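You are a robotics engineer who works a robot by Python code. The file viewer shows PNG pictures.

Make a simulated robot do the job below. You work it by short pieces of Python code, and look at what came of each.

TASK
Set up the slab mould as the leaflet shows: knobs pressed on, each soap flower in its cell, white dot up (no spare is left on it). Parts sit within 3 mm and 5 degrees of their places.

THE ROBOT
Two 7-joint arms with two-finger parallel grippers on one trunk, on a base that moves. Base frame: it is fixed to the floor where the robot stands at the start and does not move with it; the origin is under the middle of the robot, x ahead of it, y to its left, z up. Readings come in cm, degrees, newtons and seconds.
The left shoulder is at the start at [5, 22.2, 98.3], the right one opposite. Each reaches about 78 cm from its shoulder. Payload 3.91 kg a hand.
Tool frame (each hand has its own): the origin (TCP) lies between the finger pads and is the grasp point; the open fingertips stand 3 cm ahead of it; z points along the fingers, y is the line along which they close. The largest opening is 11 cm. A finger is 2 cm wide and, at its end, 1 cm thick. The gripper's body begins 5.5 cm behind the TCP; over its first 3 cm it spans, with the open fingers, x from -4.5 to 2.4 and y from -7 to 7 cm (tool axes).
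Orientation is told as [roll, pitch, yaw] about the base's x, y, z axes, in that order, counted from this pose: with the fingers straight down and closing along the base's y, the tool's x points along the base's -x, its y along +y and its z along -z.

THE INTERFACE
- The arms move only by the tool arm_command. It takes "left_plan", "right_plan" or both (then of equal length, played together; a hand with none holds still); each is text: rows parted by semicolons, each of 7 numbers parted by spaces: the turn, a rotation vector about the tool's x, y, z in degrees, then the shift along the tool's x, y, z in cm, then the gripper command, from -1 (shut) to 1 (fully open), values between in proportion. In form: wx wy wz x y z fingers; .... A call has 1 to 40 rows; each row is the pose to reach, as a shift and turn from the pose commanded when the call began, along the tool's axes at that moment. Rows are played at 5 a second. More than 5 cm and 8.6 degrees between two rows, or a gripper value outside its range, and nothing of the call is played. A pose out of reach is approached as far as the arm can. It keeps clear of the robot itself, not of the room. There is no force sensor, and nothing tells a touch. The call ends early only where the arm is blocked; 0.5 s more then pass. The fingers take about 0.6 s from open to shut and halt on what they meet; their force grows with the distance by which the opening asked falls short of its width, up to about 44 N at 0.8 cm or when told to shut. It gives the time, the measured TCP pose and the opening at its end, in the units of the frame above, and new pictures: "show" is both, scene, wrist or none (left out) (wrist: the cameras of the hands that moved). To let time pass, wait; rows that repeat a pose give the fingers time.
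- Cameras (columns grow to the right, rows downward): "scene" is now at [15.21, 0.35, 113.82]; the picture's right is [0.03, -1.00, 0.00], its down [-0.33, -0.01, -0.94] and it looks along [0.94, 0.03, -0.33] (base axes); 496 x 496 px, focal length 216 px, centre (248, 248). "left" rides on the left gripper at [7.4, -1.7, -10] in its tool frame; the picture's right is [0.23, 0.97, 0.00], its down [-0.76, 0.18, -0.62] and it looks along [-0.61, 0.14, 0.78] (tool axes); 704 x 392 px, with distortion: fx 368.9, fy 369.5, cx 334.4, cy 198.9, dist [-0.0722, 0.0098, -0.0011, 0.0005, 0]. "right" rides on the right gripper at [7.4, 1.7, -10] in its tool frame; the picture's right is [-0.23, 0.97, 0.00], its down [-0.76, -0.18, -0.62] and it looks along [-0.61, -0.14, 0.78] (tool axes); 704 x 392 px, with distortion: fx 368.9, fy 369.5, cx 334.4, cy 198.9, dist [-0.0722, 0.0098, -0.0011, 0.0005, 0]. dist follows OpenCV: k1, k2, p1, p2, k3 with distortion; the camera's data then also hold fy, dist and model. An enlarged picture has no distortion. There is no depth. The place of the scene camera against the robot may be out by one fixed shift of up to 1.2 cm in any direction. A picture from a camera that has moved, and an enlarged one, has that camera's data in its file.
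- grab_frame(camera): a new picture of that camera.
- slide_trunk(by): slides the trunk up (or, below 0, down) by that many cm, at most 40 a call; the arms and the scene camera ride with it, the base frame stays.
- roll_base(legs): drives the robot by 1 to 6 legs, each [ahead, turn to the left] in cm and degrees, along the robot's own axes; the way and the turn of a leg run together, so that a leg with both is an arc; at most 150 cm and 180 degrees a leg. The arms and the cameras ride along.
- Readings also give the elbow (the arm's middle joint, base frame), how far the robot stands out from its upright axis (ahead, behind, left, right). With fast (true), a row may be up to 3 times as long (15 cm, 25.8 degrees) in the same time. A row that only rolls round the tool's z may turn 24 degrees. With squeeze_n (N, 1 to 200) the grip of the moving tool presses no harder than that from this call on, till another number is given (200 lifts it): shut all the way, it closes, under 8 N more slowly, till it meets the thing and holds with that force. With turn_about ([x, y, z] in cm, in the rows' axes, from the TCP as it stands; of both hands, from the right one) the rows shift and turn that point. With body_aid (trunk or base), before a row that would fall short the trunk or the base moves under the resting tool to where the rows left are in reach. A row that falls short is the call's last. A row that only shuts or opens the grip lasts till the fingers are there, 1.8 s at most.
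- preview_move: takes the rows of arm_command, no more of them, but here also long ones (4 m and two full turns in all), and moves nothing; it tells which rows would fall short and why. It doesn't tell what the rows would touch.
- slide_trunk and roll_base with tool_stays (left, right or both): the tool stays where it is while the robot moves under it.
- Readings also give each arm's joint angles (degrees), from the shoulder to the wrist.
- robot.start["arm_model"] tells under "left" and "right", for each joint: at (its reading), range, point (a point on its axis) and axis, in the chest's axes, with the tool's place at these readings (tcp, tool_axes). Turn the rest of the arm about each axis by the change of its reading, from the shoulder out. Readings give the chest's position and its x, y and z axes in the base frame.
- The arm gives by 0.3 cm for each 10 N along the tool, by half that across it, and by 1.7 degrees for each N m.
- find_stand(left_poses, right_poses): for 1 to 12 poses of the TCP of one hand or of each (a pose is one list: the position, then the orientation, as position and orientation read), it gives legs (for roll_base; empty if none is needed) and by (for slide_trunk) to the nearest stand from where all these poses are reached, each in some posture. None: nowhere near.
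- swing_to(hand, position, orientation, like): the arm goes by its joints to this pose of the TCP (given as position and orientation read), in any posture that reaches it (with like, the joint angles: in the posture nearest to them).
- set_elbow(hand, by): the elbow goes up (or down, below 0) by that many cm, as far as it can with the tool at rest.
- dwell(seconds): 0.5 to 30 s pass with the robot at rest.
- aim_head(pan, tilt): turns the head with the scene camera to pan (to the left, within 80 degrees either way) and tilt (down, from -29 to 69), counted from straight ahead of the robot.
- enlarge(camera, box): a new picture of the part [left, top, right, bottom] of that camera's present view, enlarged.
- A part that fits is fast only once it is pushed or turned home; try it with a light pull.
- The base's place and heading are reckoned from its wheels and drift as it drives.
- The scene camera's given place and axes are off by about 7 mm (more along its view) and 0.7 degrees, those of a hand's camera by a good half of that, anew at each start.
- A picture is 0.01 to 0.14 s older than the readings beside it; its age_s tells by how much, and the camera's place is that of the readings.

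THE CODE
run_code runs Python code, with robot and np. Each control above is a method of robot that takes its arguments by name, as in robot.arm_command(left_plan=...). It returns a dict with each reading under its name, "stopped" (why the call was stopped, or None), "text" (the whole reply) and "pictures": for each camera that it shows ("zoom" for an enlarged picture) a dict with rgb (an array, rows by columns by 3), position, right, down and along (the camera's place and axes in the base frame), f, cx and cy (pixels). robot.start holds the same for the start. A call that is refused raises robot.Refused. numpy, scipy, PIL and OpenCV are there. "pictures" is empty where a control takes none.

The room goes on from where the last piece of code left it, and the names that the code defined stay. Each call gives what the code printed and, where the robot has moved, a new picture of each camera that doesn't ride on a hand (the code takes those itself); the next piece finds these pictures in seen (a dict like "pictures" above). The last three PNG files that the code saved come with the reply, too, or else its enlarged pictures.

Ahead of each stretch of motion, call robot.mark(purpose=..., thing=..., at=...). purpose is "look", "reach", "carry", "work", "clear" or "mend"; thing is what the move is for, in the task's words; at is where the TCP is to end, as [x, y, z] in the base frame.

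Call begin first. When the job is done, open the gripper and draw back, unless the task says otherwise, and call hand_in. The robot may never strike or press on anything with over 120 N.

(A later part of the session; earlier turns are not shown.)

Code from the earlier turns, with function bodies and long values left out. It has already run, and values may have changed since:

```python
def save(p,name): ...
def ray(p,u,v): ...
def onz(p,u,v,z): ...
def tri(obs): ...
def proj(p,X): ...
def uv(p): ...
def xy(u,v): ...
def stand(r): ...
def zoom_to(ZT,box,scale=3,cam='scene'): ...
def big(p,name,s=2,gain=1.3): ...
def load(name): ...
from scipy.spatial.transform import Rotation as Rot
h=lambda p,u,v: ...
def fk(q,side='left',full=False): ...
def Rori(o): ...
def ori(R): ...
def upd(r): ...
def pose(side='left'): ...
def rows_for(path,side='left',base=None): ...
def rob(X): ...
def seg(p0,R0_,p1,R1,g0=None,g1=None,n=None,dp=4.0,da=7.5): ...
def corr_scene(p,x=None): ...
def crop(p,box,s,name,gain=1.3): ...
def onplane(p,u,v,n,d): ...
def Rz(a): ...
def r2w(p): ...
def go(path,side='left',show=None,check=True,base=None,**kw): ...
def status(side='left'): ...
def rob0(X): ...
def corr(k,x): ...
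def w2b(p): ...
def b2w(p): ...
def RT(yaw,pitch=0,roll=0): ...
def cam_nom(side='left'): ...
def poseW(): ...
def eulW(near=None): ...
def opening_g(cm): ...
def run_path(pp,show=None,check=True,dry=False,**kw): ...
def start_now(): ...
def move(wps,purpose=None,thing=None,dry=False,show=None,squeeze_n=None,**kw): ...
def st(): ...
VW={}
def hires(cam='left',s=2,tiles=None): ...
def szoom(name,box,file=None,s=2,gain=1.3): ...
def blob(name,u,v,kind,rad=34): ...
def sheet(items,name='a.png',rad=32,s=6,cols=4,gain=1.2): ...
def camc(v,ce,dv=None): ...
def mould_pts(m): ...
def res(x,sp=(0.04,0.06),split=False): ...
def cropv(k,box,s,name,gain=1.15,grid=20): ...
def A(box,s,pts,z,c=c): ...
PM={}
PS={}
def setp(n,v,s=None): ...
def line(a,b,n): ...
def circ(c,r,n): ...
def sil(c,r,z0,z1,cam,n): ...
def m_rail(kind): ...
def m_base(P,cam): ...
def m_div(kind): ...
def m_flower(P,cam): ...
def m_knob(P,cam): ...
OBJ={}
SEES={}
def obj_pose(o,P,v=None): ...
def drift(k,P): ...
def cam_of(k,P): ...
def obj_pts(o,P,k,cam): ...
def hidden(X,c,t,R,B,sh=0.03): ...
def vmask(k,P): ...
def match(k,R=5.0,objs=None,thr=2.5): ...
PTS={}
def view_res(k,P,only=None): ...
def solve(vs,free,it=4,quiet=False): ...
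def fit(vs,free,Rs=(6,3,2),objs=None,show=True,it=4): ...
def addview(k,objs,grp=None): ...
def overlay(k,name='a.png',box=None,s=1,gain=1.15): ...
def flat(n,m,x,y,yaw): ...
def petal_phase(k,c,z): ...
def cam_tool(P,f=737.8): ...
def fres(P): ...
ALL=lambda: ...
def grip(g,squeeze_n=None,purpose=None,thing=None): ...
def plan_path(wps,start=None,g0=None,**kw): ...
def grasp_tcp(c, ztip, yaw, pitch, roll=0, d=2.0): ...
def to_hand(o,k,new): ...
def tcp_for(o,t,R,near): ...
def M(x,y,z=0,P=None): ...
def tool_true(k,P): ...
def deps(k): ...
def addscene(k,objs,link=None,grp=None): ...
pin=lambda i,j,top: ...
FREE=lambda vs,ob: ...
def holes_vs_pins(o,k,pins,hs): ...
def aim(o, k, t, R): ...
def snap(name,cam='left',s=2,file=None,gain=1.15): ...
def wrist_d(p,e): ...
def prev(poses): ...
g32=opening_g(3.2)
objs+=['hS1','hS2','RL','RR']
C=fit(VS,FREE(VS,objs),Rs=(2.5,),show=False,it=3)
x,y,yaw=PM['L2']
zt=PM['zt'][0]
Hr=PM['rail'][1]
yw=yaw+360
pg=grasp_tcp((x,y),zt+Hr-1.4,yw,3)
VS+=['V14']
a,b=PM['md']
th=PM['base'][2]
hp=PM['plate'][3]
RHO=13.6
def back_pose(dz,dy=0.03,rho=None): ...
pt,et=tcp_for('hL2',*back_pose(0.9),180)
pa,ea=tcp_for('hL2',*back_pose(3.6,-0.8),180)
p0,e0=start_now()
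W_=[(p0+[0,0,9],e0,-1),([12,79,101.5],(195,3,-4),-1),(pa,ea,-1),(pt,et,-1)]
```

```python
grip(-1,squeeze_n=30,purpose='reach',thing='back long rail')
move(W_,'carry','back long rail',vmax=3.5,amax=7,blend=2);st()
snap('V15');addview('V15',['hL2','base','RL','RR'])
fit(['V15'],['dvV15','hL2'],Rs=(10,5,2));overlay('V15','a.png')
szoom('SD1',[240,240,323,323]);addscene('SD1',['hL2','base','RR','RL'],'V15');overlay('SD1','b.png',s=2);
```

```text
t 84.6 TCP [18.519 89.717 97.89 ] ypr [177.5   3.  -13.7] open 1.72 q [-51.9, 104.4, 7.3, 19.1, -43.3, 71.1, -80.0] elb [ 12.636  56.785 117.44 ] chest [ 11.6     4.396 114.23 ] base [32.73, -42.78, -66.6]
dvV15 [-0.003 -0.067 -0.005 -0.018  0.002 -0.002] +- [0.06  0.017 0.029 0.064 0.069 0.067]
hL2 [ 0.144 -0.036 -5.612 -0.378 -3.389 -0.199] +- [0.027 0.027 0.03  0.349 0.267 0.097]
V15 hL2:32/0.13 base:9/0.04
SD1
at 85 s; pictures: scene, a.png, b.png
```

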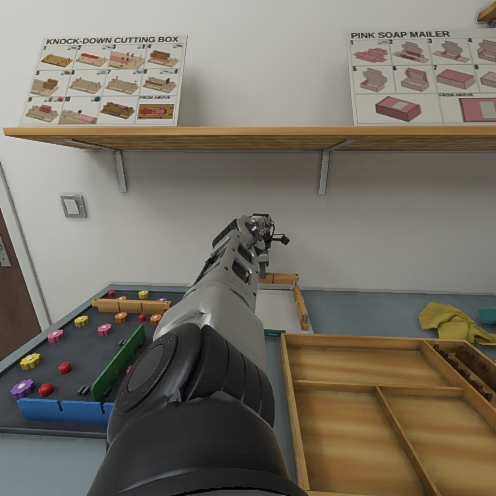

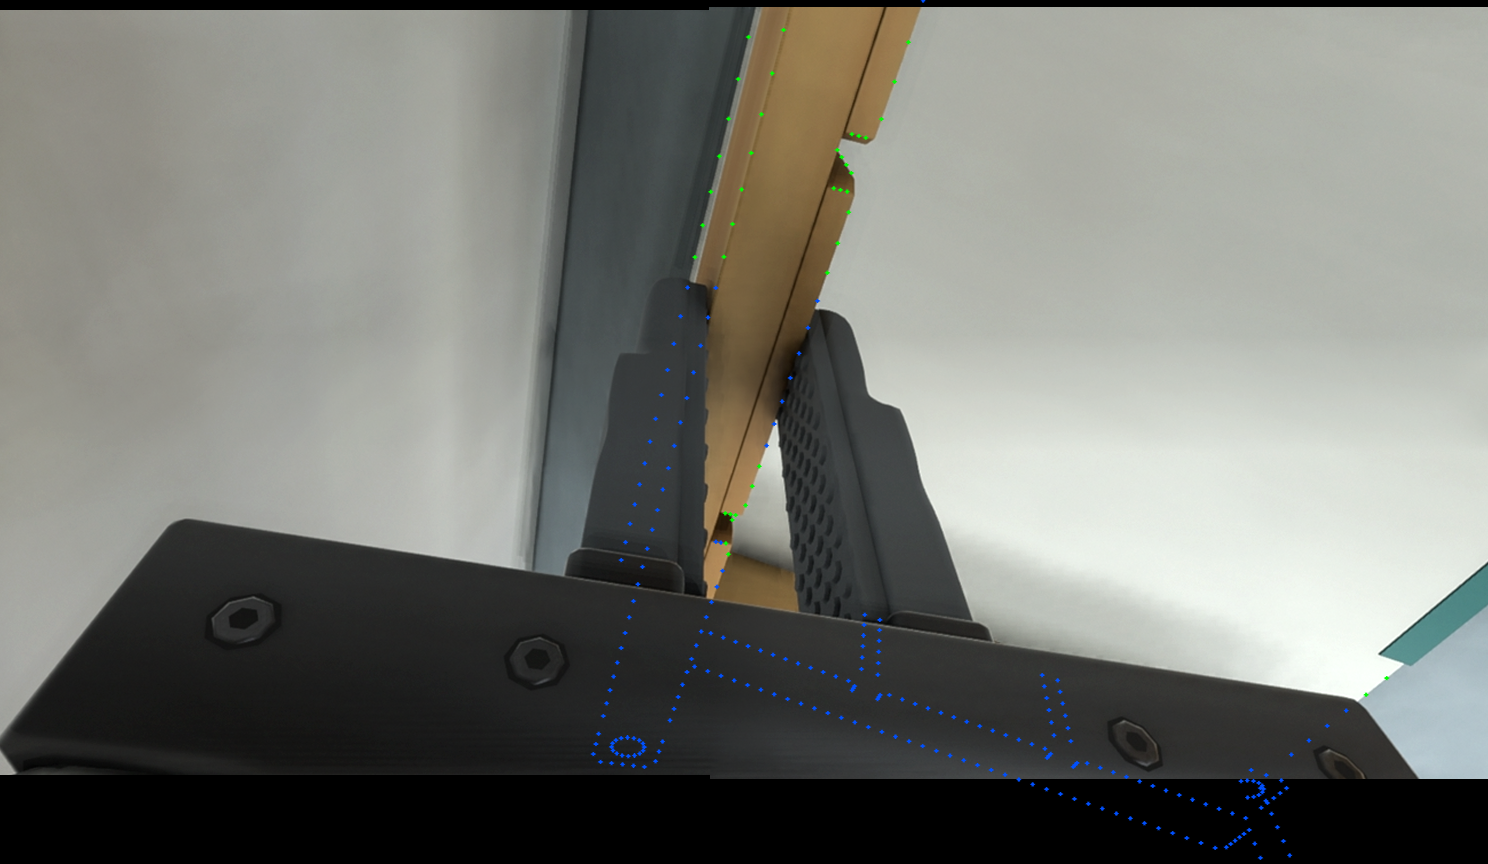

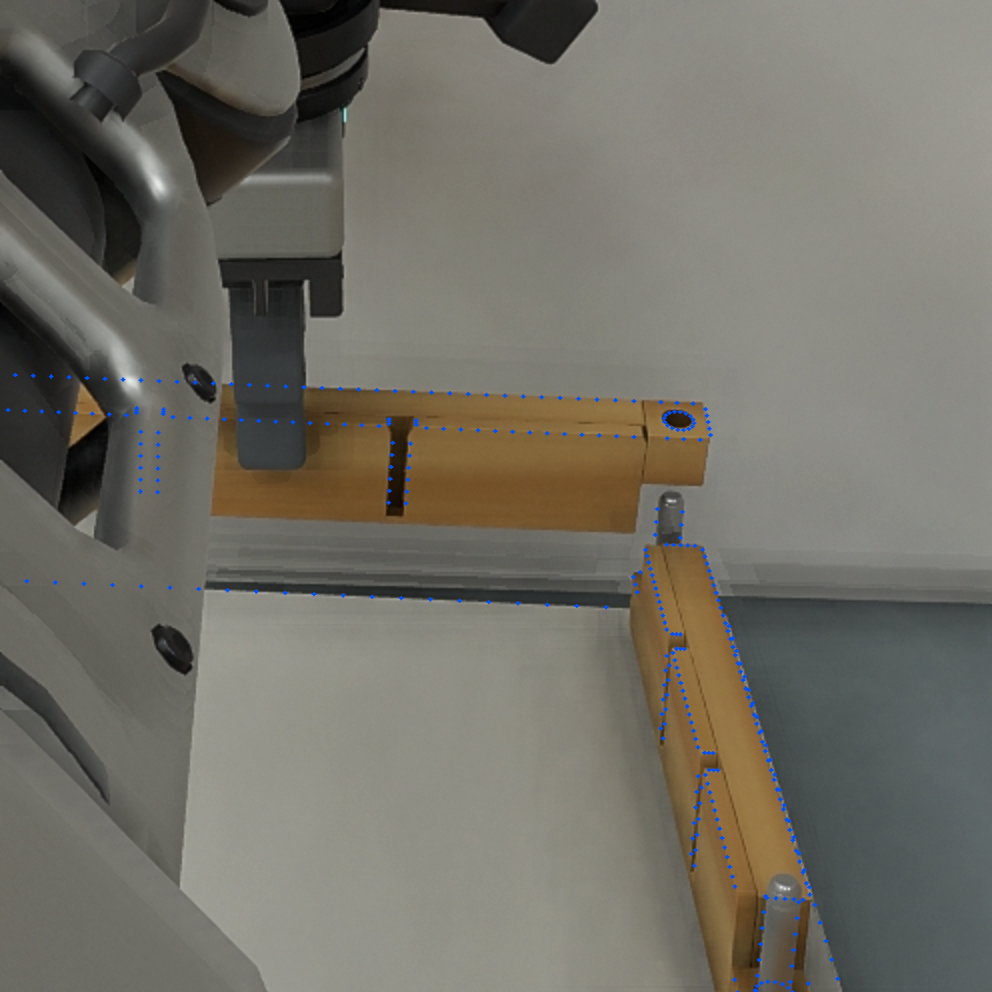

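```python
VW['SD1']['mask']=[np.array([(0,0),(350,0),(350,320),(225,320),(190,890),(280,992),(0,992)])/2]
PTS['SD1']=[('base',pin(1,1,1),672/2,496/2,1.0),('base',pin(1,-1,1),785/2,881/2,1.0)]
C=fit(['V15','SD1'],['dvV15','dvSD1','hL2'],Rs=(3,2))
holes_vs_pins('hL2','V15',[M(a,b,hp),M(-a,b,hp)],a);overlay('SD1',None);overlay('V15',None);print(tool_true('V15',PM)[0]-VW['V15']['cmd'][0],np.degrees(Rot.from_matrix(tool_true('V15',PM)[1]@RT(*VW['V15']['cmd'][1]).T).as_rotvec()))
for dz in(0.3,-0.55):
    q=aim('hL2','V15',*back_pose(dz,0.04,13.6));print(q,wrist_d(*q))
```

```text
dvV15 [-0.082 -0.064  0.001 -0.015 -0.005 -0.001] +- [0.023 0.016 0.026 0.062 0.067 0.066]
dvSD1 [-0.004  0.023 -0.008 -0.002  0.024 -0.005] +- [0.047 0.054 0.052 0.035 0.053 0.039]
hL2 [ 0.135 -0.039 -5.605 -0.405 -3.273 -0.168] +- [0.014 0.023 0.019 0.315 0.138 0.082]
hole-pin [-0.094  0.101  0.853] pin [31.231 90.073 93.494]
hole-pin [-0.099 -0.014  0.933] pin [ 6.177 91.012 93.494]
pose [18.617 91.069 92.438] [-13.925  -0.185 178.116]
SD1 hL2:77/0.22 base:56/0.14 RR:126/0.43
V15 hL2:32/0.17 base:9/0.06
[-0.048 -0.02  -0.074] [0.191 0.036 0.199]
(array([18.537, 89.766, 97.364]), array([177.081,   3.271, -13.017])) 58.663767189356534
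(array([18.537, 89.766, 96.514]), array([177.081,   3.271, -13.017])) 58.64651485801127
at 85 s; pictures: none, as the robot has not moved
```

```python
VS+=['V15','SD1']
p1,e1=aim('hL2','V15',*back_pose(0.45,0.04,13.8));p2,_=aim('hL2','V15',*back_pose(-0.6,0.04,13.8));print(wrist_d(p1,e1))
move([(p1,e1,-1),(p2,e1,-1)],'carry','back long rail',vmax=0.4,blend=0.1);st()
snap('V16');addview('V16',['hL2','base','RL','RR'])
szoom('SD2',[240,240,323,323]);addscene('SD2',['hL2','base','RR'],'V16');VW['SD2']['mask']=VW['SD1']['mask']
keep=PM['hL2'].copy()
fit(['V16','SD2'],['dvV16','dvSD2','hL2'],Rs=(5,2));holes_vs_pins('hL2','V16',[M(a,b,hp),M(-a,b,hp)],a);print(keep);big(VW['SD2'],'b.png')
```

```text
58.591030860648054
t 86.1 TCP [18.637 89.694 96.64 ] ypr [177.    3.2 -13.1] open 1.72 q [-63.8, 104.9, 12.7, 15.0, -36.6, 71.3, -82.6] elb [ 13.342  57.016 116.01 ] chest [ 11.6     4.396 114.23 ] base [32.73, -42.78, -66.6]
dvV16 [-0.024 -0.01  -0.015  0.005 -0.004 -0.004] +- [0.023 0.015 0.027 0.063 0.068 0.067]
dvSD2 [-0.002  0.01  -0.011  0.006  0.023 -0.015] +- [0.047 0.054 0.052 0.035 0.054 0.04 ]
hL2 [ 0.143 -0.036 -5.609 -0.35  -3.382 -0.184] +- [0.014 0.023 0.02  0.315 0.14  0.081]
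hole-pin [ 0.066  0.005 -0.526] pin [31.231 90.073 93.494]
hole-pin [ 0.069  0.069 -0.443] pin [ 6.177 91.012 93.494]
pose [18.784 91.043 91.055] [-13.337  -0.19  177.706]
[ 0.135 -0.039 -5.605 -0.405 -3.273 -0.168]
at 86 s; pictures: scene, b.png
```

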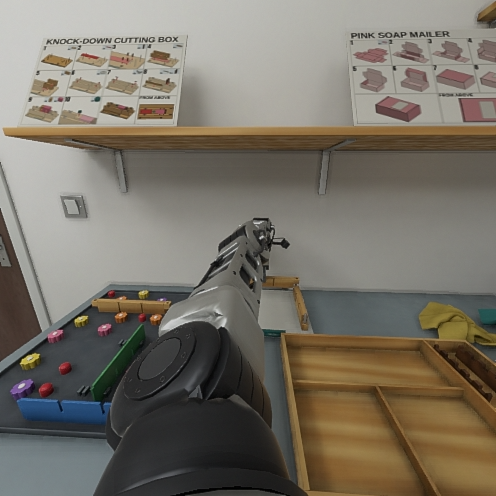

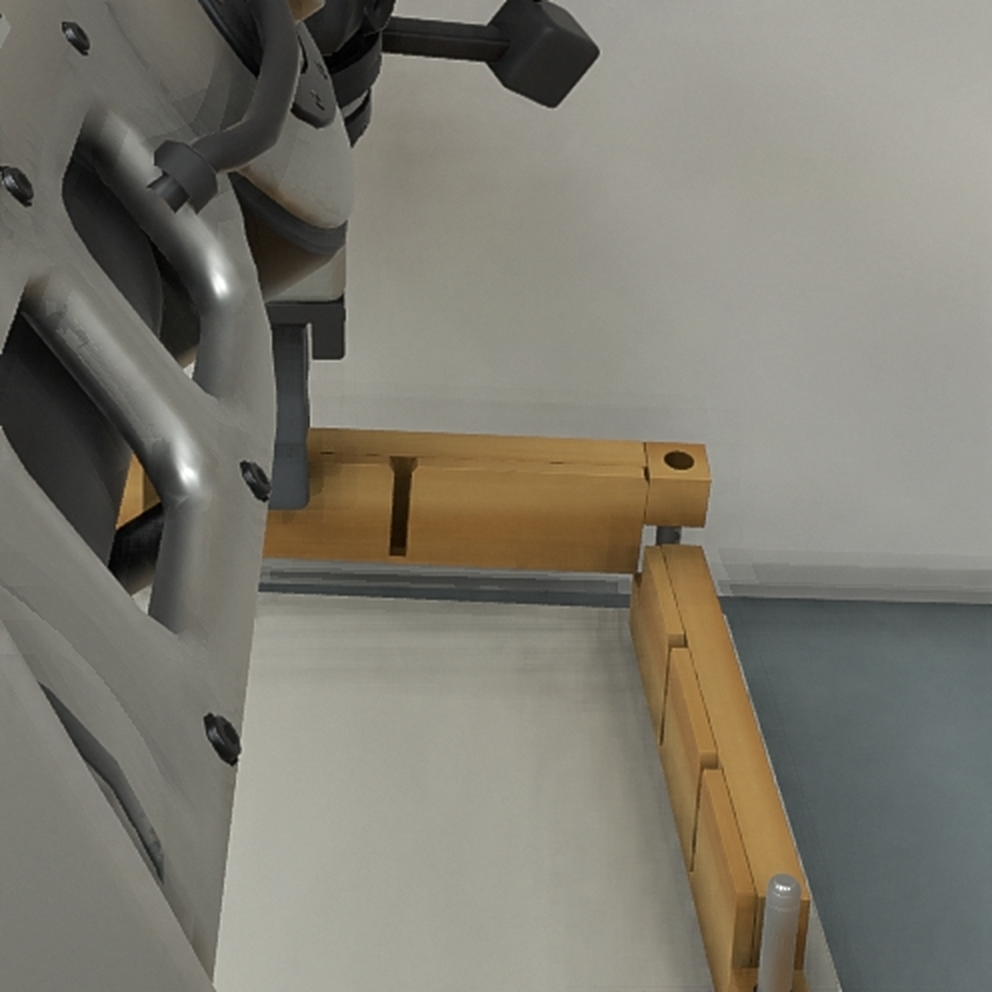

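```python
grip(opening_g(3.0),purpose='clear',thing='back long rail');st()
OBJ['RB']=('L','flat','zb');setp('RB',np.r_[M(0,b)[:2],th+180])
snap('V17');addview('V17',['RB','base','RL','RR'])
szoom('SD3',[240,240,323,323]);addscene('SD3',['RB','base','RR']);overlay('SD3','b.png',s=2);overlay('V17','a.png');
```

```text
t 86.6 TCP [18.637 89.694 96.62 ] ypr [177.1   3.2 -13.1] open 3.02 q [-64.0, 104.9, 12.8, 14.9, -36.5, 71.3, -82.6] elb [ 13.703  56.722 116.12 ] chest [ 11.599   4.386 114.23 ] base [32.73, -42.78, -66.6]
SD3 
V17
at 87 s; pictures: scene, b.png, a.png
```

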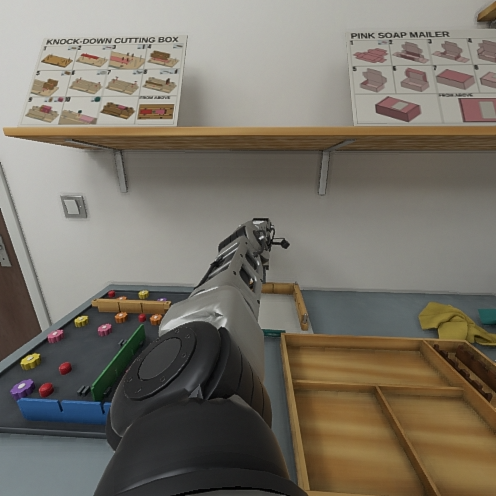

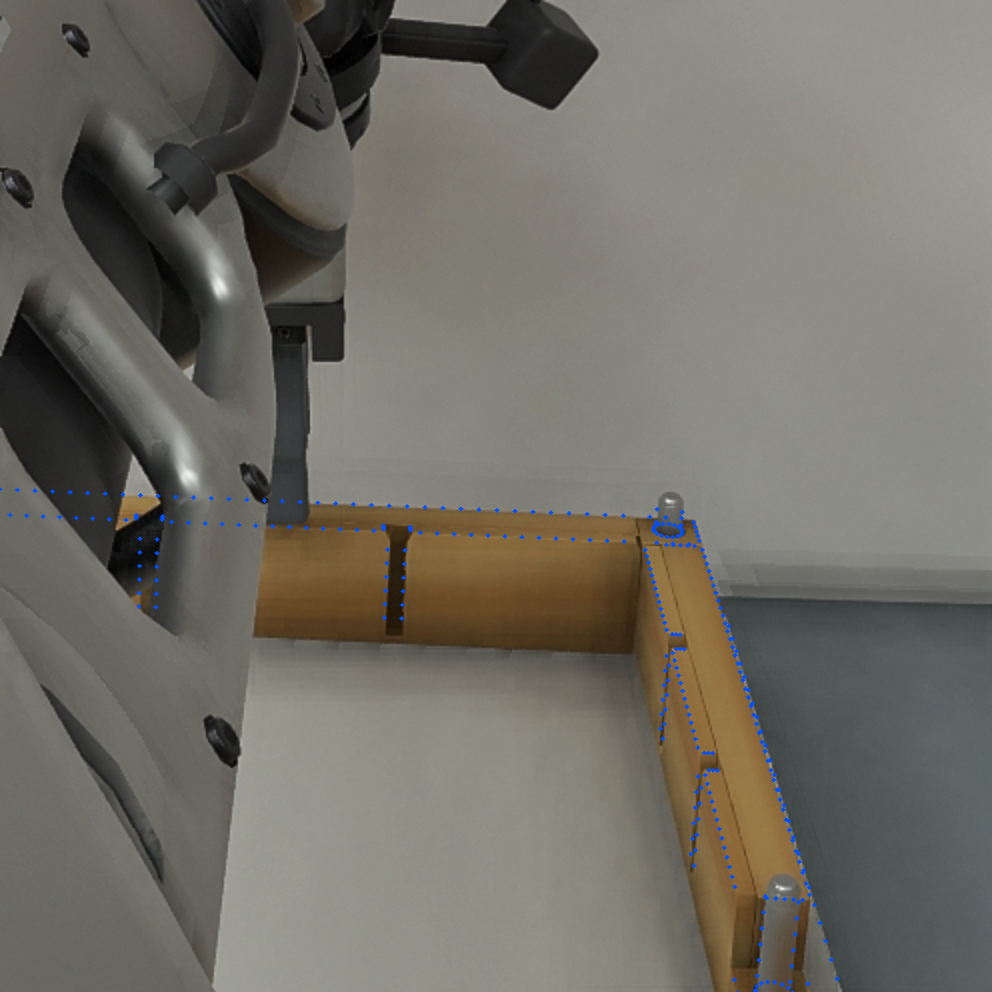

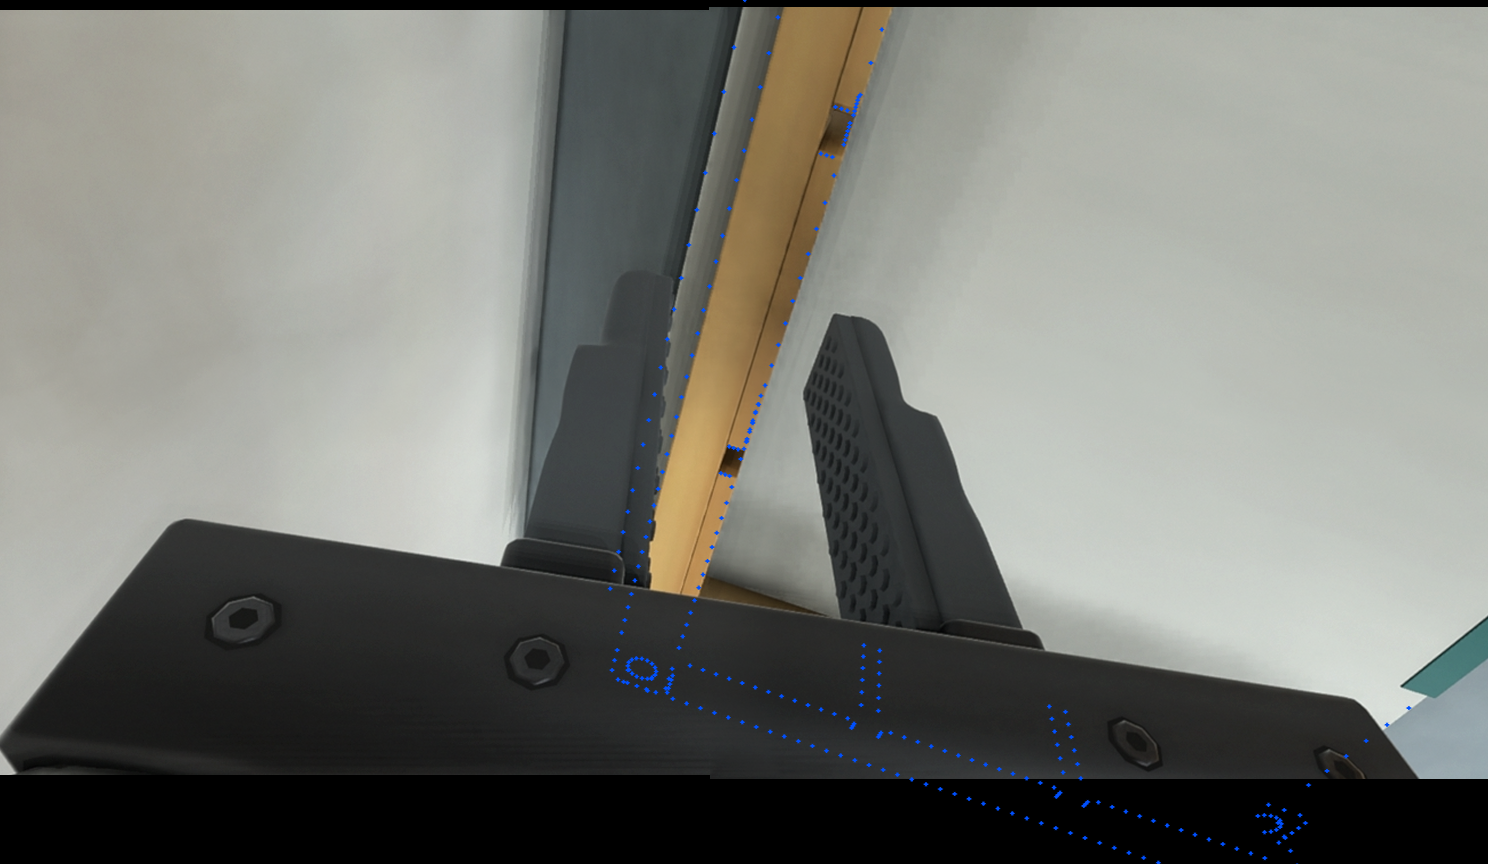

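```python
x,y,yaw=PM['L1'];zt=PM['zt'][0];Hr=PM['rail'][1];yw=yaw
pg=grasp_tcp((x,y),zt+Hr-1.9,yw,-27);print(pg,yw,wrist_d(pg,(yw,-27,0)),wrist_d(pg+[0,0,8],(yw,-27,0)))
p0,e0=start_now();g30=opening_g(3.0)
W_=[(p0+[-0.5,-2,4],e0,g30),(pg+[1.0,0,7.5],(yw,-27,0),g30)]
print(move(W_+[(pg,(yw,-27,0),g30)],dry=True))
move(W_,'reach','front long rail');st()
snap('V18');addview('V18',['L1','orange1','yellow2','pink1','pink2','K3']);fit(['V18'],['dvV18'],Rs=(8,4,2));overlay('V18','a.png')
szoom('SE1',[215,262,315,362]);addscene('SE1',['RB','RL','RR','base']);overlay('SE1','b.png',s=2);
```

```text
[-24.919  77.674  91.357] 179.1542417107346 57.93147721433778 57.662480740051556
(15, 'every row is in reach')
t 90.2 TCP [-24.017  77.612  98.87 ] ypr [179.3 -26.9  -0.1] open 3.02 q [51.5, 118.1, -120.7, 34.1, -50.7, 67.3, -103.5] elb [ -4.573  51.402 121.19 ] chest [ 11.511   4.352 114.16 ] base [32.73, -42.78, -66.6]
dvV18 [-0.091 -0.016 -0.106  0.113 -0.015  0.017] +- [0.016 0.01  0.021 0.053 0.049 0.04 ]
V18 L1:56/0.59 orange1:54/0.24 pink1:34/0.42 pink2:53/0.30
SE1
at 90 s; pictures: scene, a.png, b.png
```

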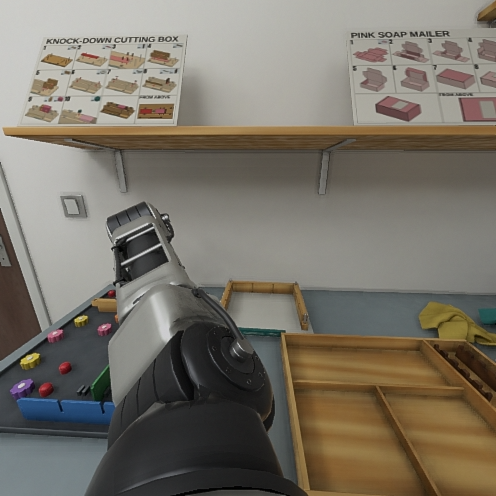

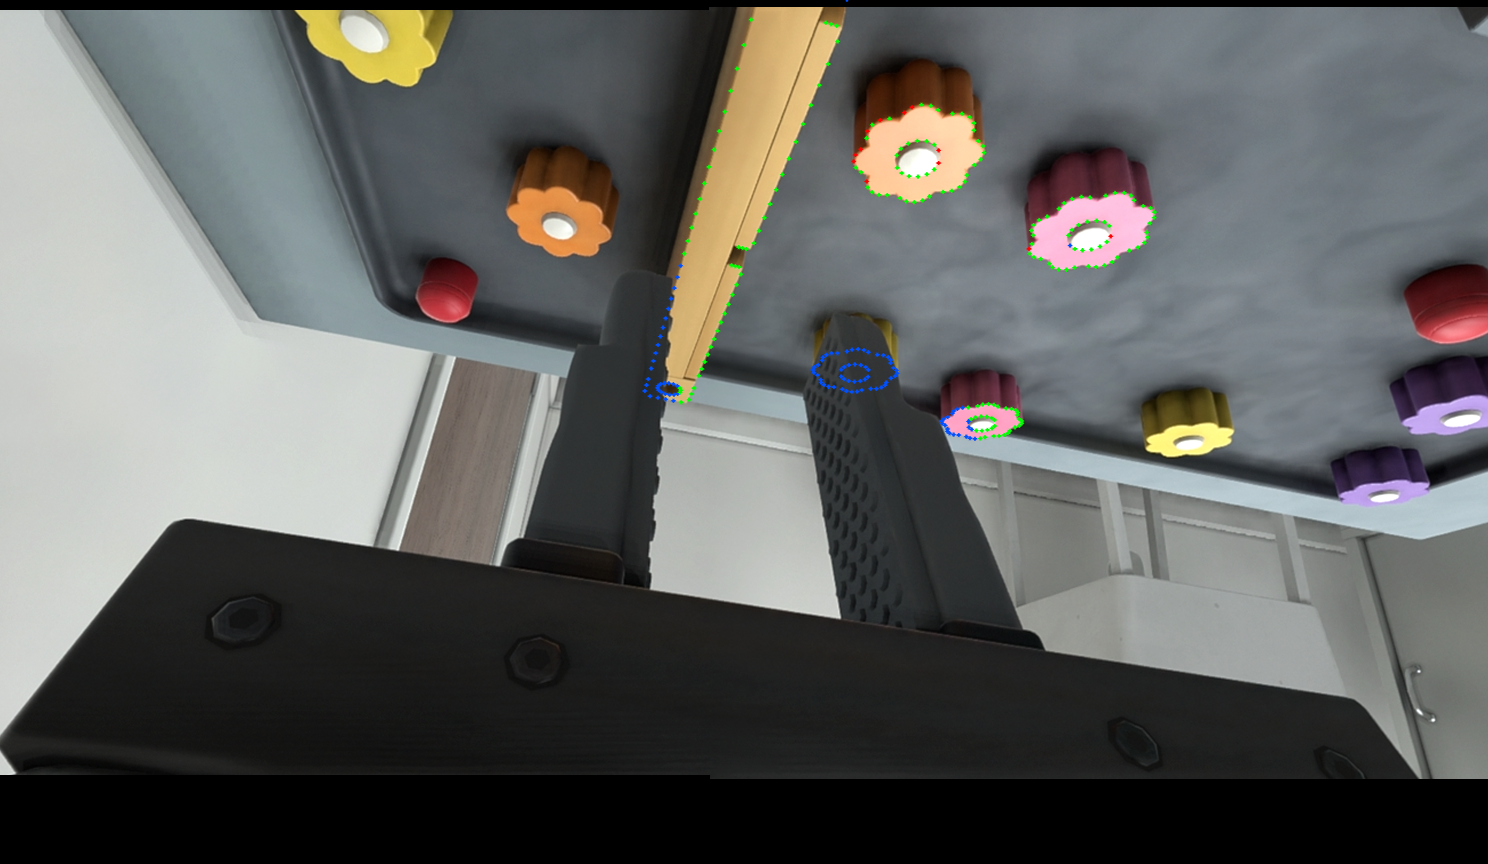

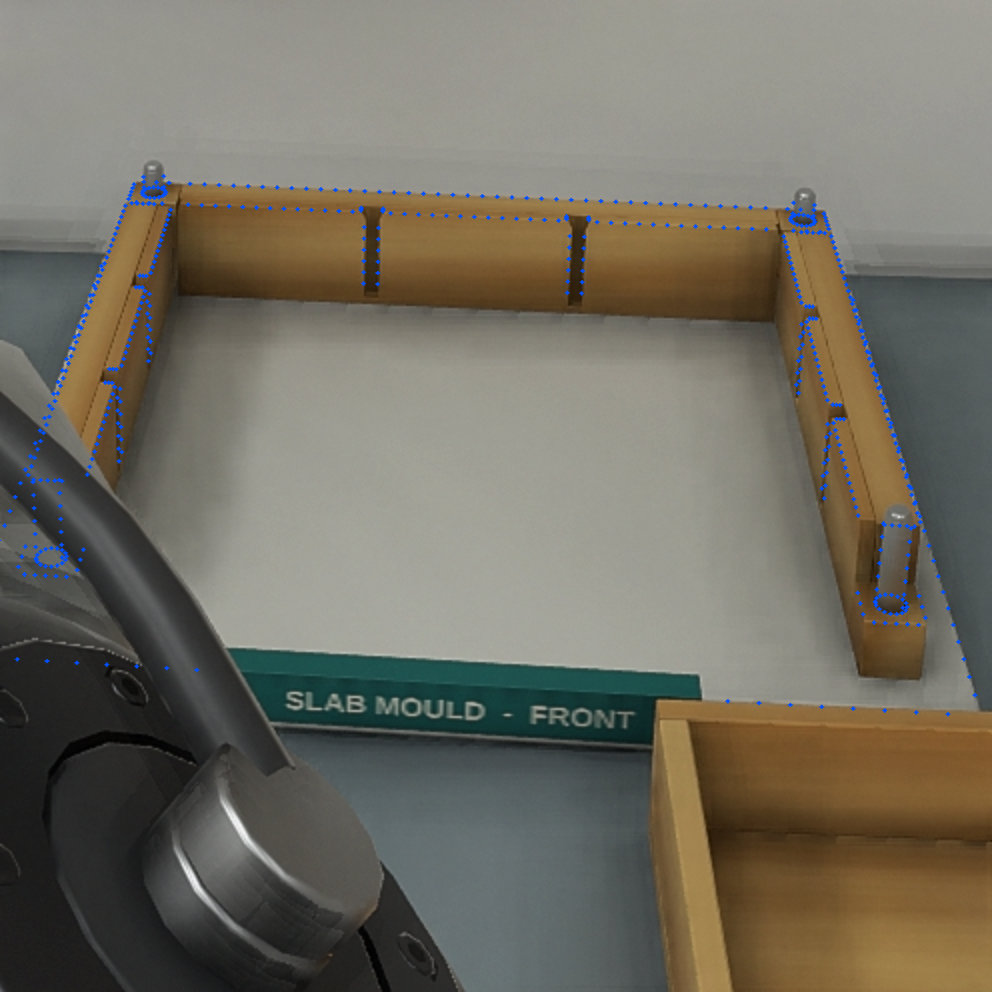

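```python
c=cam_of('V18',PM);zt=PM['zt'][0]
X=onz(c,447,290,zt+1.05);flat('K4','K',X[0],X[1],0);PS['K4']=(PM['K4'].copy(),np.array([3,3,.01]))
for n,u,v in(('orange3',559,226),('purple1',1384,495),('yellow3',365,32)):
    X=onz(c,u,v,zt+1.92);flat(n,'F',X[0],X[1],petal_phase('V18',X,zt+1.82))
SEES['V18']+=['K4','orange3','purple1','yellow3','yellow1','purple2','K2']
fit(['V18'],['K4','orange3','purple1','yellow3'],Rs=(5,2));overlay('V18',None);objs+=['K4','orange3','purple1','yellow3'];VS+=['V18']
print(tool_true('V18',PM)[0]-VW['V18']['cmd'][0])
move([(pg,(yw,-27,0),g30)],'reach','front long rail',vmax=3);st()
snap('V19');addview('V19',['L1','orange1','yellow2','pink1','pink2','orange3','K4']);fit(['V19'],['dvV19'],Rs=(8,4,2));overlay('V19','a.png');print(tool_true('V19',PM)[0]-pg)
```

```text
K4 [-39.331  87.27   -0.   ] +- [0.035 0.016 0.01 ]
orange3 [-32.781  82.65   -1.573] +- [0.013 0.01  0.759]
purple1 [-39.41   43.314 -15.521] +- [0.023 0.026 1.387]
yellow3 [-27.033  87.552 -13.011] +- [0.009 0.008 0.575]
V18 L1:56/0.59 orange1:54/0.24 pink1:34/0.42 pink2:53/0.30 K4:28/0.99 orange3:54/0.25 purple1:53/0.26 yellow3:33/0.22 yellow1:54/0.33 purple2:39/0.80 K2:20/0.52
[-0.063 -0.101 -0.059]
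t 91.5 TCP [-24.96  77.58  91.33] ypr [179.3 -27.   -0.1] open 3.02 q [75.5, 114.0, -136.7, 27.0, -59.0, 64.2, -102.4] elb [ -4.806  51.936 115.42 ] chest [ 11.638   4.378 114.05 ] base [32.73, -42.78, -66.6]
dvV19 [-0.018 -0.059  0.06   0.129 -0.055  0.078] +- [0.009 0.005 0.008 0.027 0.044 0.025]
V19 L1:45/1.28 orange1:31/0.33 pink1:8/0.59 pink2:54/0.39 orange3:33/0.42 K4:30/0.85
[-0.093 -0.123 -0.048]
at 91 s; pictures: scene, a.png
```

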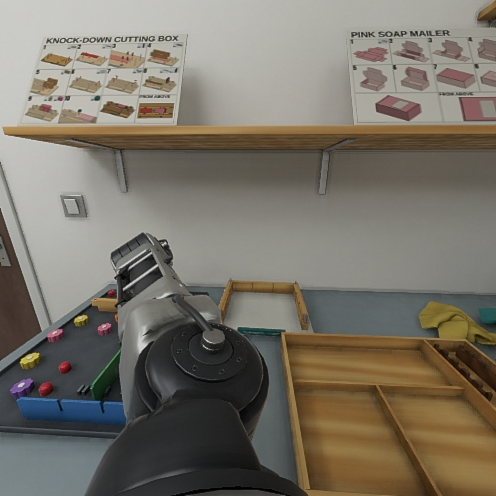

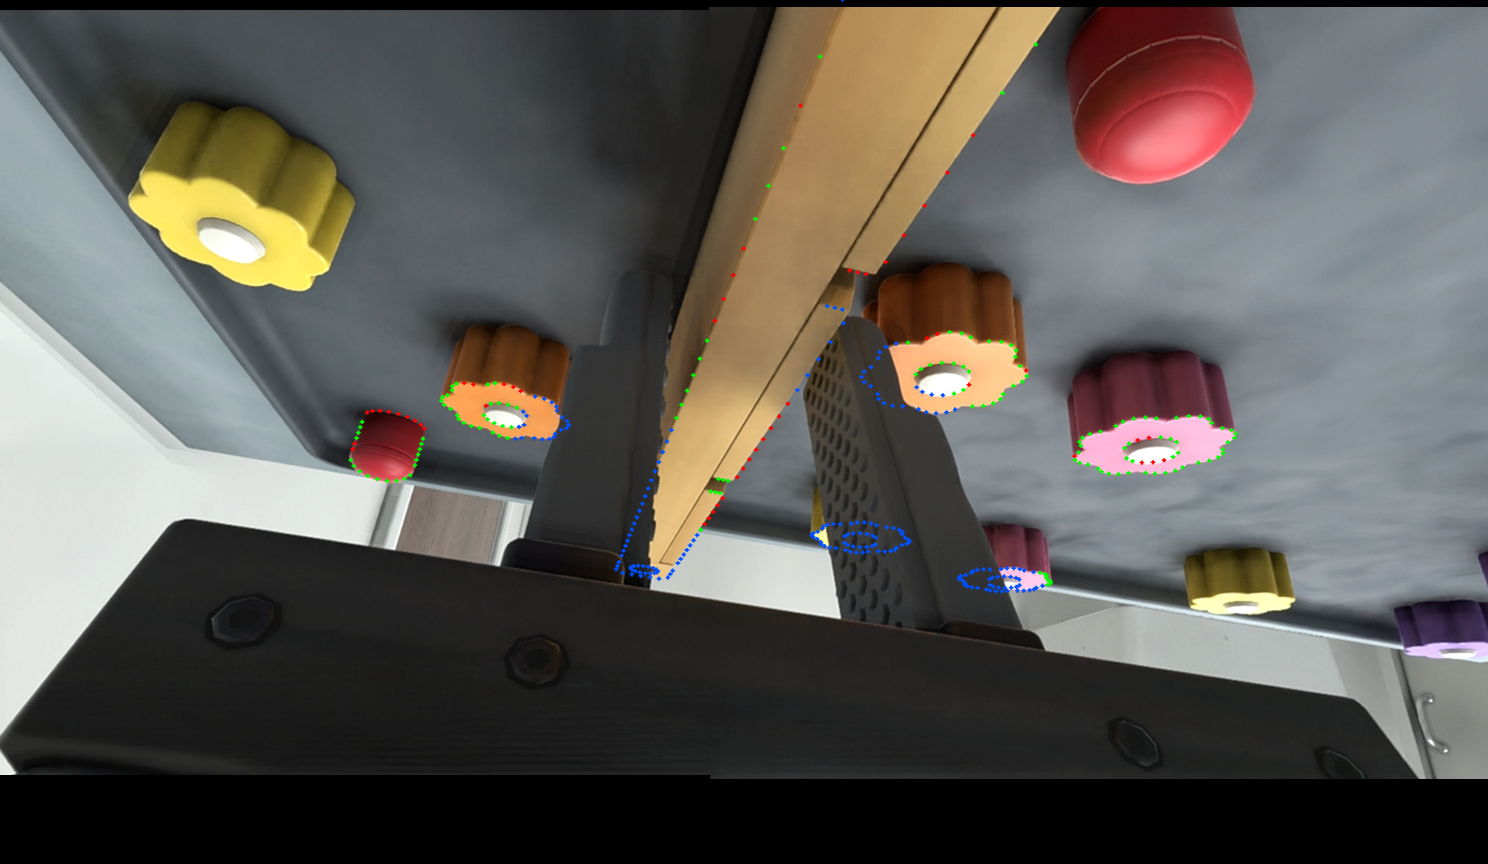

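```python
VS+=['V19']
to_hand('L1','V19','hL1');PM['hL1'][2]-=0.08
def front_pose(dz): return M(0,-b,hp+dz-PM['rail'][1]/2),Rz(th)
pt,et=tcp_for('hL1',*front_pose(0.9),360);print(pt,et)
p0,e0=start_now()
W_=[(p0+[0,0,9],e0,-1),(pt+[0,0,3.0],et,-1),(pt,et,-1)]
print(move(W_,dry=True,blend=2))
grip(-1,squeeze_n=30,purpose='reach',thing='front long rail')
move(W_,'carry','front long rail',blend=2);st()
snap('V20');addview('V20',['hL1','base','RL','RR','RB'])
fit(['V20'],['dvV20','hL1'],Rs=(10,5,2));overlay('V20','a.png')
szoom('SF1',[215,262,315,362]);addscene('SF1',['hL1','base','RR','RL','RB'],'V20');overlay('SF1','b.png',s=2);
```

```text
hL1 [-1.403  0.    -4.603  0.012 26.724 -0.149]
[17.081 70.009 97.199] [358.026 -26.724  -0.088]
(26, 'every row is in reach')
t 97.8 TCP [17.208 69.897 97.08 ] ypr [358.  -26.9  -0.1] open 1.73 q [28.1, 131.1, -79.7, 93.0, -12.3, 46.0, 93.5] elb [ -1.554  48.57  130.35 ] chest [ 11.618   4.382 114.07 ] base [32.73, -42.78, -66.6]
dvV20 [ 0.034 -0.001  0.011 -0.035  0.007 -0.025] +- [0.025 0.022 0.022 0.056 0.057 0.061]
hL1 [-1.23   0.046 -4.882 -0.304 26.312 -0.605] +- [0.022 0.031 0.031 0.373 0.116 0.091]
V20 hL1:29/0.24 base:8/0.48 RR:57/0.36 RB:76/0.47
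SF1
at 98 s; pictures: scene, a.png, b.png
```

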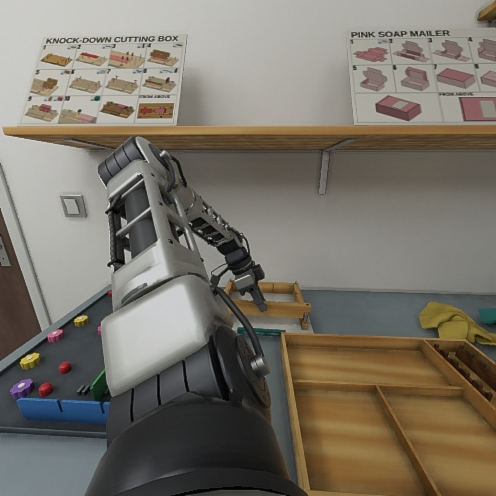

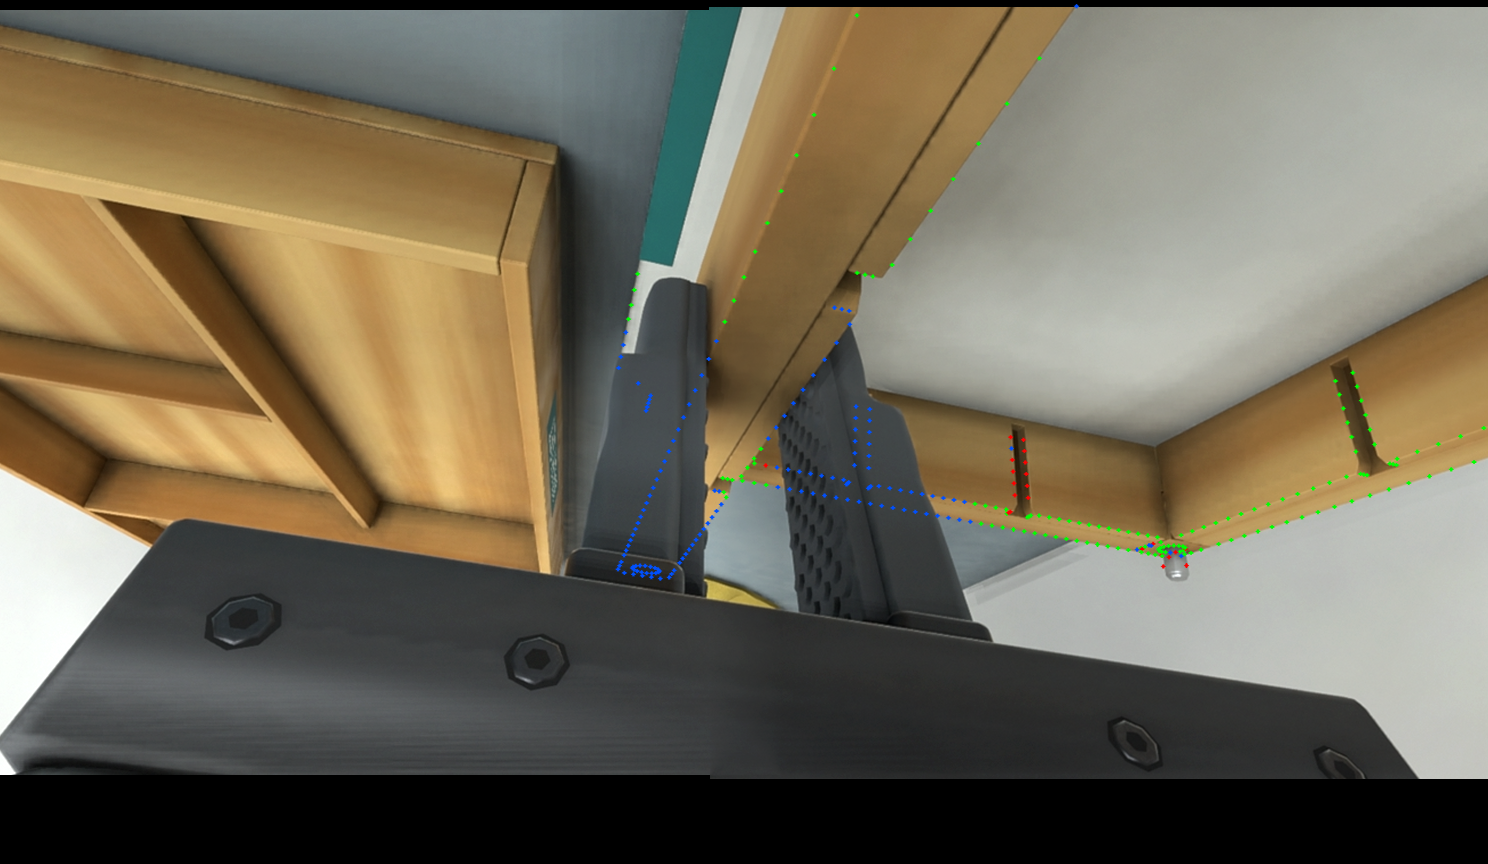

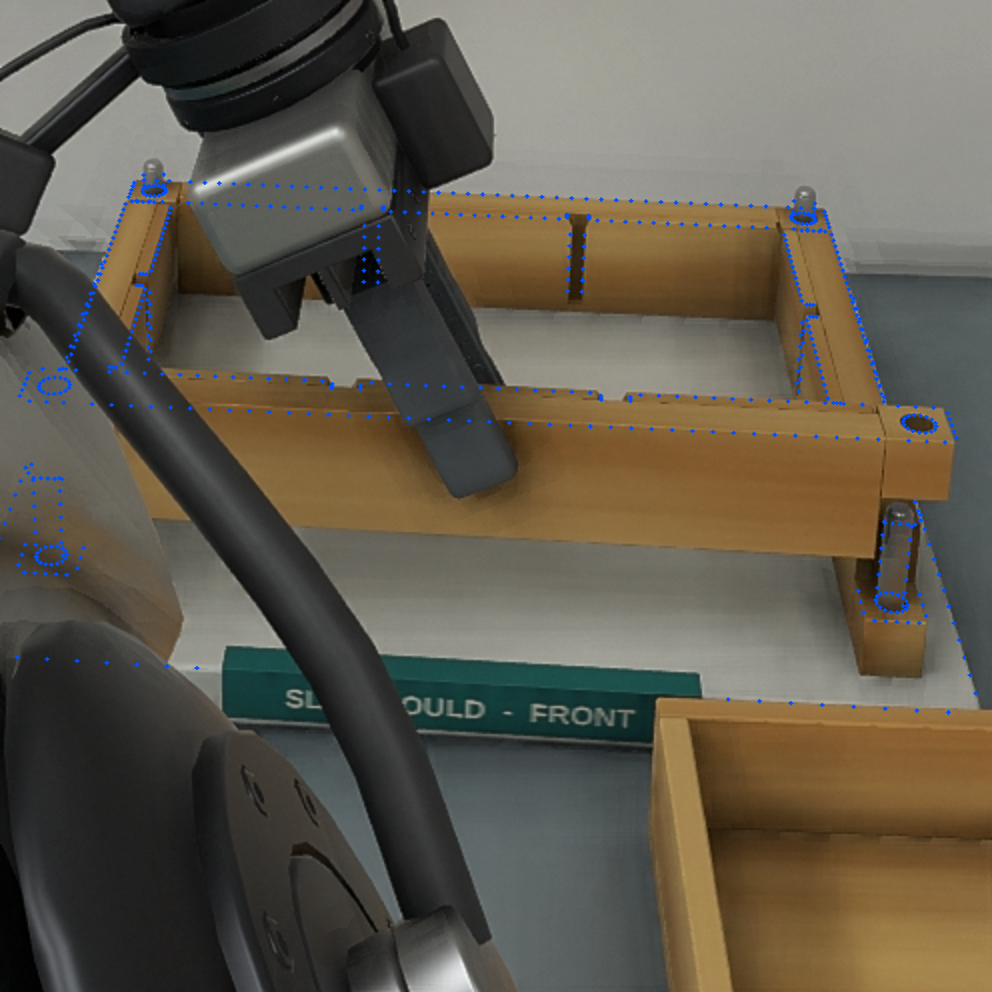

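```python
VW['SF1']['mask']=[np.array([(0,150),(60,150),(60,245),(220,440),(390,650),(500,930),(500,992),(0,992)])/2,np.array([(185,130),(400,0),(500,130),(435,200),(435,250),(400,300),(275,345)])/2,np.array([(650,695),(992,705),(992,992),(650,992)])/2]
VW['SE1']['mask']=[np.array([(0,330),(40,350),(130,510),(300,760),(470,992),(0,992)])/2,np.array([(650,695),(992,705),(992,992),(650,992)])/2]
PTS['SF1']=[('base',pin(1,-1,1),900/2,510/2,1.0)]
VW['SD3']['mask']=[np.array([(0,0),(350,0),(315,530),(260,530),(220,992),(0,992)])/2]
C=fit(['V20','SF1','SE1','V17','SD3'],['dvV20','dvSF1','hL1','RB','RR','dvSE1','dvV17','dvSD3'],Rs=(3,2))
holes_vs_pins('hL1','V20',[M(a,-b,hp),M(-a,-b,hp)],a);overlay('SF1',None);overlay('V20',None);print(tool_true('V20',PM)[0]-VW['V20']['cmd'][0],M(0,b),M(a,0))
```

```text
dvV20 [ 0.076  0.017  0.002 -0.079  0.014 -0.078] +- [0.024 0.02  0.018 0.044 0.052 0.056]
dvSF1 [ 0.016  0.065 -0.055 -0.006 -0.013  0.009] +- [0.046 0.039 0.046 0.034 0.042 0.034]
hL1 [-1.294  0.024 -4.796 -0.355 26.536 -0.558] +- [0.02  0.027 0.028 0.343 0.106 0.096]
RB [ 18.737  90.482 177.898] +- [0.012 0.011 0.08 ]
RR [30.864 79.832 87.942] +- [0.01  0.018 0.08 ]
dvSE1 [ 0.006  0.093 -0.052 -0.013 -0.014  0.009] +- [0.046 0.041 0.047 0.035 0.044 0.036]
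dvV17 [-0.03  -0.001 -0.05   0.002 -0.01  -0.01 ] +- [0.018 0.014 0.025 0.059 0.069 0.062]
dvSD3 [-0.005  0.013 -0.001 -0.001 -0.004  0.012] +- [0.046 0.053 0.052 0.036 0.054 0.037]
hole-pin [0.296 0.126 0.67 ] pin [ 5.406 70.442 93.494]
hole-pin [ 0.286 -0.07   0.84 ] pin [30.46  69.503 93.494]
pose [18.237 69.994 92.241] [-0.174 -0.386 -2.595]
SF1 hL1:91/0.40 base:46/0.24 RR:106/0.27 RL:52/0.48 RB:111/0.19
V20 hL1:29/0.55 base:8/0.31 RR:58/0.14 RB:75/0.32
[ 0.139  0.004 -0.097] [18.704 90.543 88.258] [30.846 79.788 88.258]
at 98 s; pictures: none, as the robot has not moved
```

```python
VS+=['V20','SF1','SE1','V17','SD3'];objs+=['hL1','hL2','RB']
p1,e1=aim('hL1','V20',*front_pose(0.4));p2,_=aim('hL1','V20',*front_pose(-1.6))
move([(p1,e1,-1),(p2,e1,-1)],'carry','front long rail',vmax=0.6,blend=0.1);st()
szoom('SF2',[215,262,315,362],'b.png');snap('V21');addview('V21',['hL1','base','RL','RR','RB']);keep=PM['hL1'].copy()
addscene('SF2',['hL1','base','RR','RL','RB'],'V21');VW['SF2']['mask']=VW['SF1']['mask']
fit(['V21','SF2'],['dvV21','dvSF2','hL1'],Rs=(6,3,2));print(keep);holes_vs_pins('hL1','V21',[M(a,-b,hp),M(-a,-b,hp)],a);PM['hL1b']=PM['hL1'].copy()
```

```text
t 99.4 TCP [17.066 69.955 94.84 ] ypr [358.3 -26.6   0. ] open 1.73 q [28.6, 128.8, -82.0, 92.9, -12.2, 43.4, 92.2] elb [ -1.28   49.302 129.09 ] chest [ 11.656   4.365 114.07 ] base [32.73, -42.78, -66.6]
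dvV21 [ 0.1   -0.001  0.15   0.012 -0.024 -0.079] +- [0.028 0.028 0.02  0.041 0.052 0.057]
dvSF2 [ 0.018  0.067 -0.045 -0.003 -0.005  0.012] +- [0.047 0.039 0.046 0.035 0.042 0.034]
hL1 [-1.287  0.033 -4.808 -0.271 26.509 -0.557] +- [0.022 0.027 0.03  0.343 0.112 0.09 ]
[-1.294  0.024 -4.796 -0.355 26.536 -0.558]
hole-pin [ 0.005  0.038 -1.42 ] pin [ 5.406 70.442 93.494]
hole-pin [ 0.003  0.002 -1.398] pin [30.46  69.503 93.494]
pose [17.938 69.991 90.077] [-0.048 -0.051 -2.231]
at 99 s; pictures: scene, b.png
```

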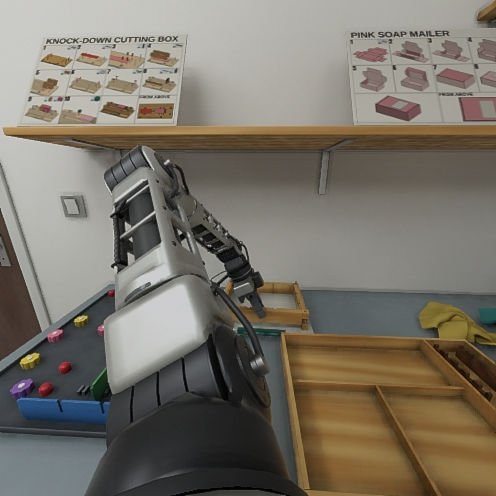

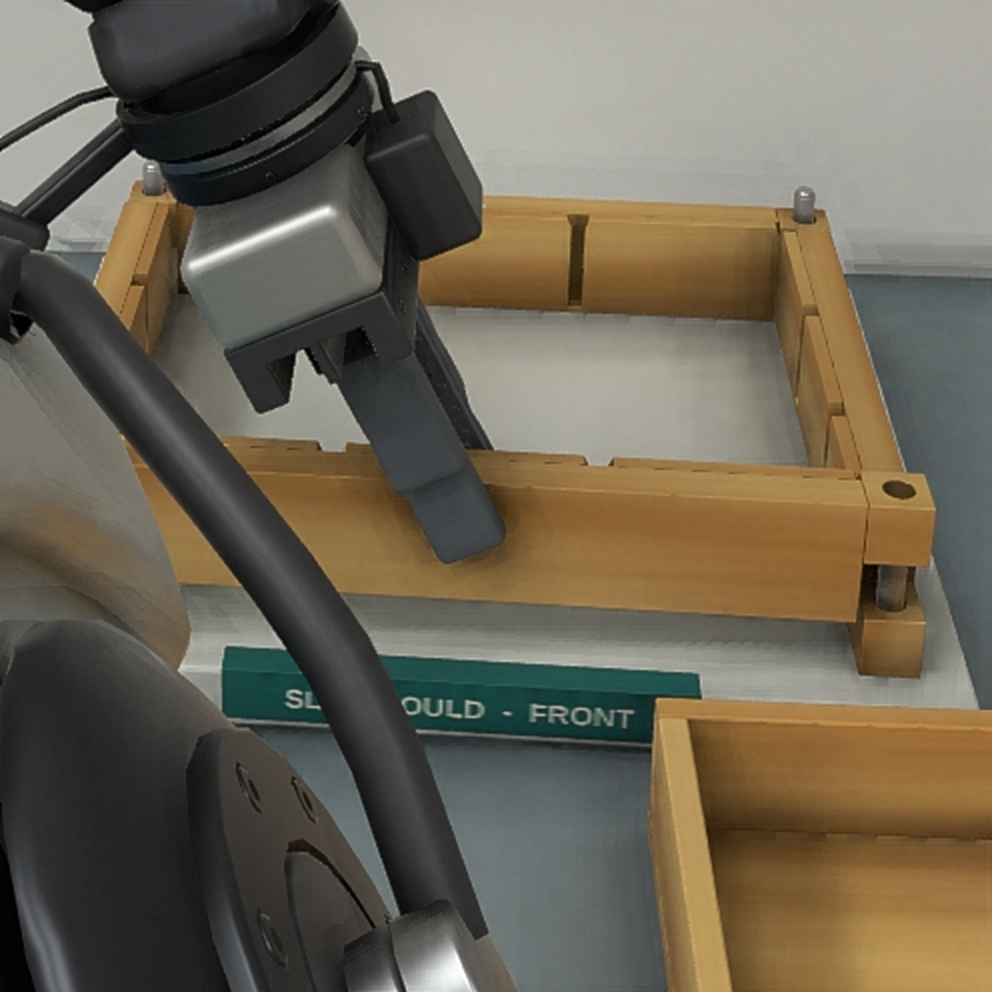

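```python
VS+=['V21','SF2']
p3,e3=aim('hL1','V21',*front_pose(-hp+PM['rail'][1]/2-0.05))
move([(p3,e1,-1)],'carry','front long rail',vmax=1.2);st()
grip(g30,purpose='clear',thing='front long rail')
OBJ['RF']=('L','flat','zb');setp('RF',np.r_[M(0,-b)[:2],th])
szoom('SF3',[215,262,315,362],'b.png')
cropv('V18',(280,150,640,400),4,'a.png',gain=1.5);cropv('V19',(280,330,600,520),4,'c.png',gain=1.5)
```

```text
t 100.2 TCP [16.949 69.927 93.18 ] ypr [358.3 -26.6   0.2] open 1.73 q [29.3, 126.7, -83.8, 92.7, -12.0, 41.2, 90.8] elb [ -1.224  49.698 128.25 ] chest [ 11.646   4.367 114.07 ] base [32.73, -42.78, -66.6]
at 101 s; pictures: scene, b.png, a.png, c.png
```

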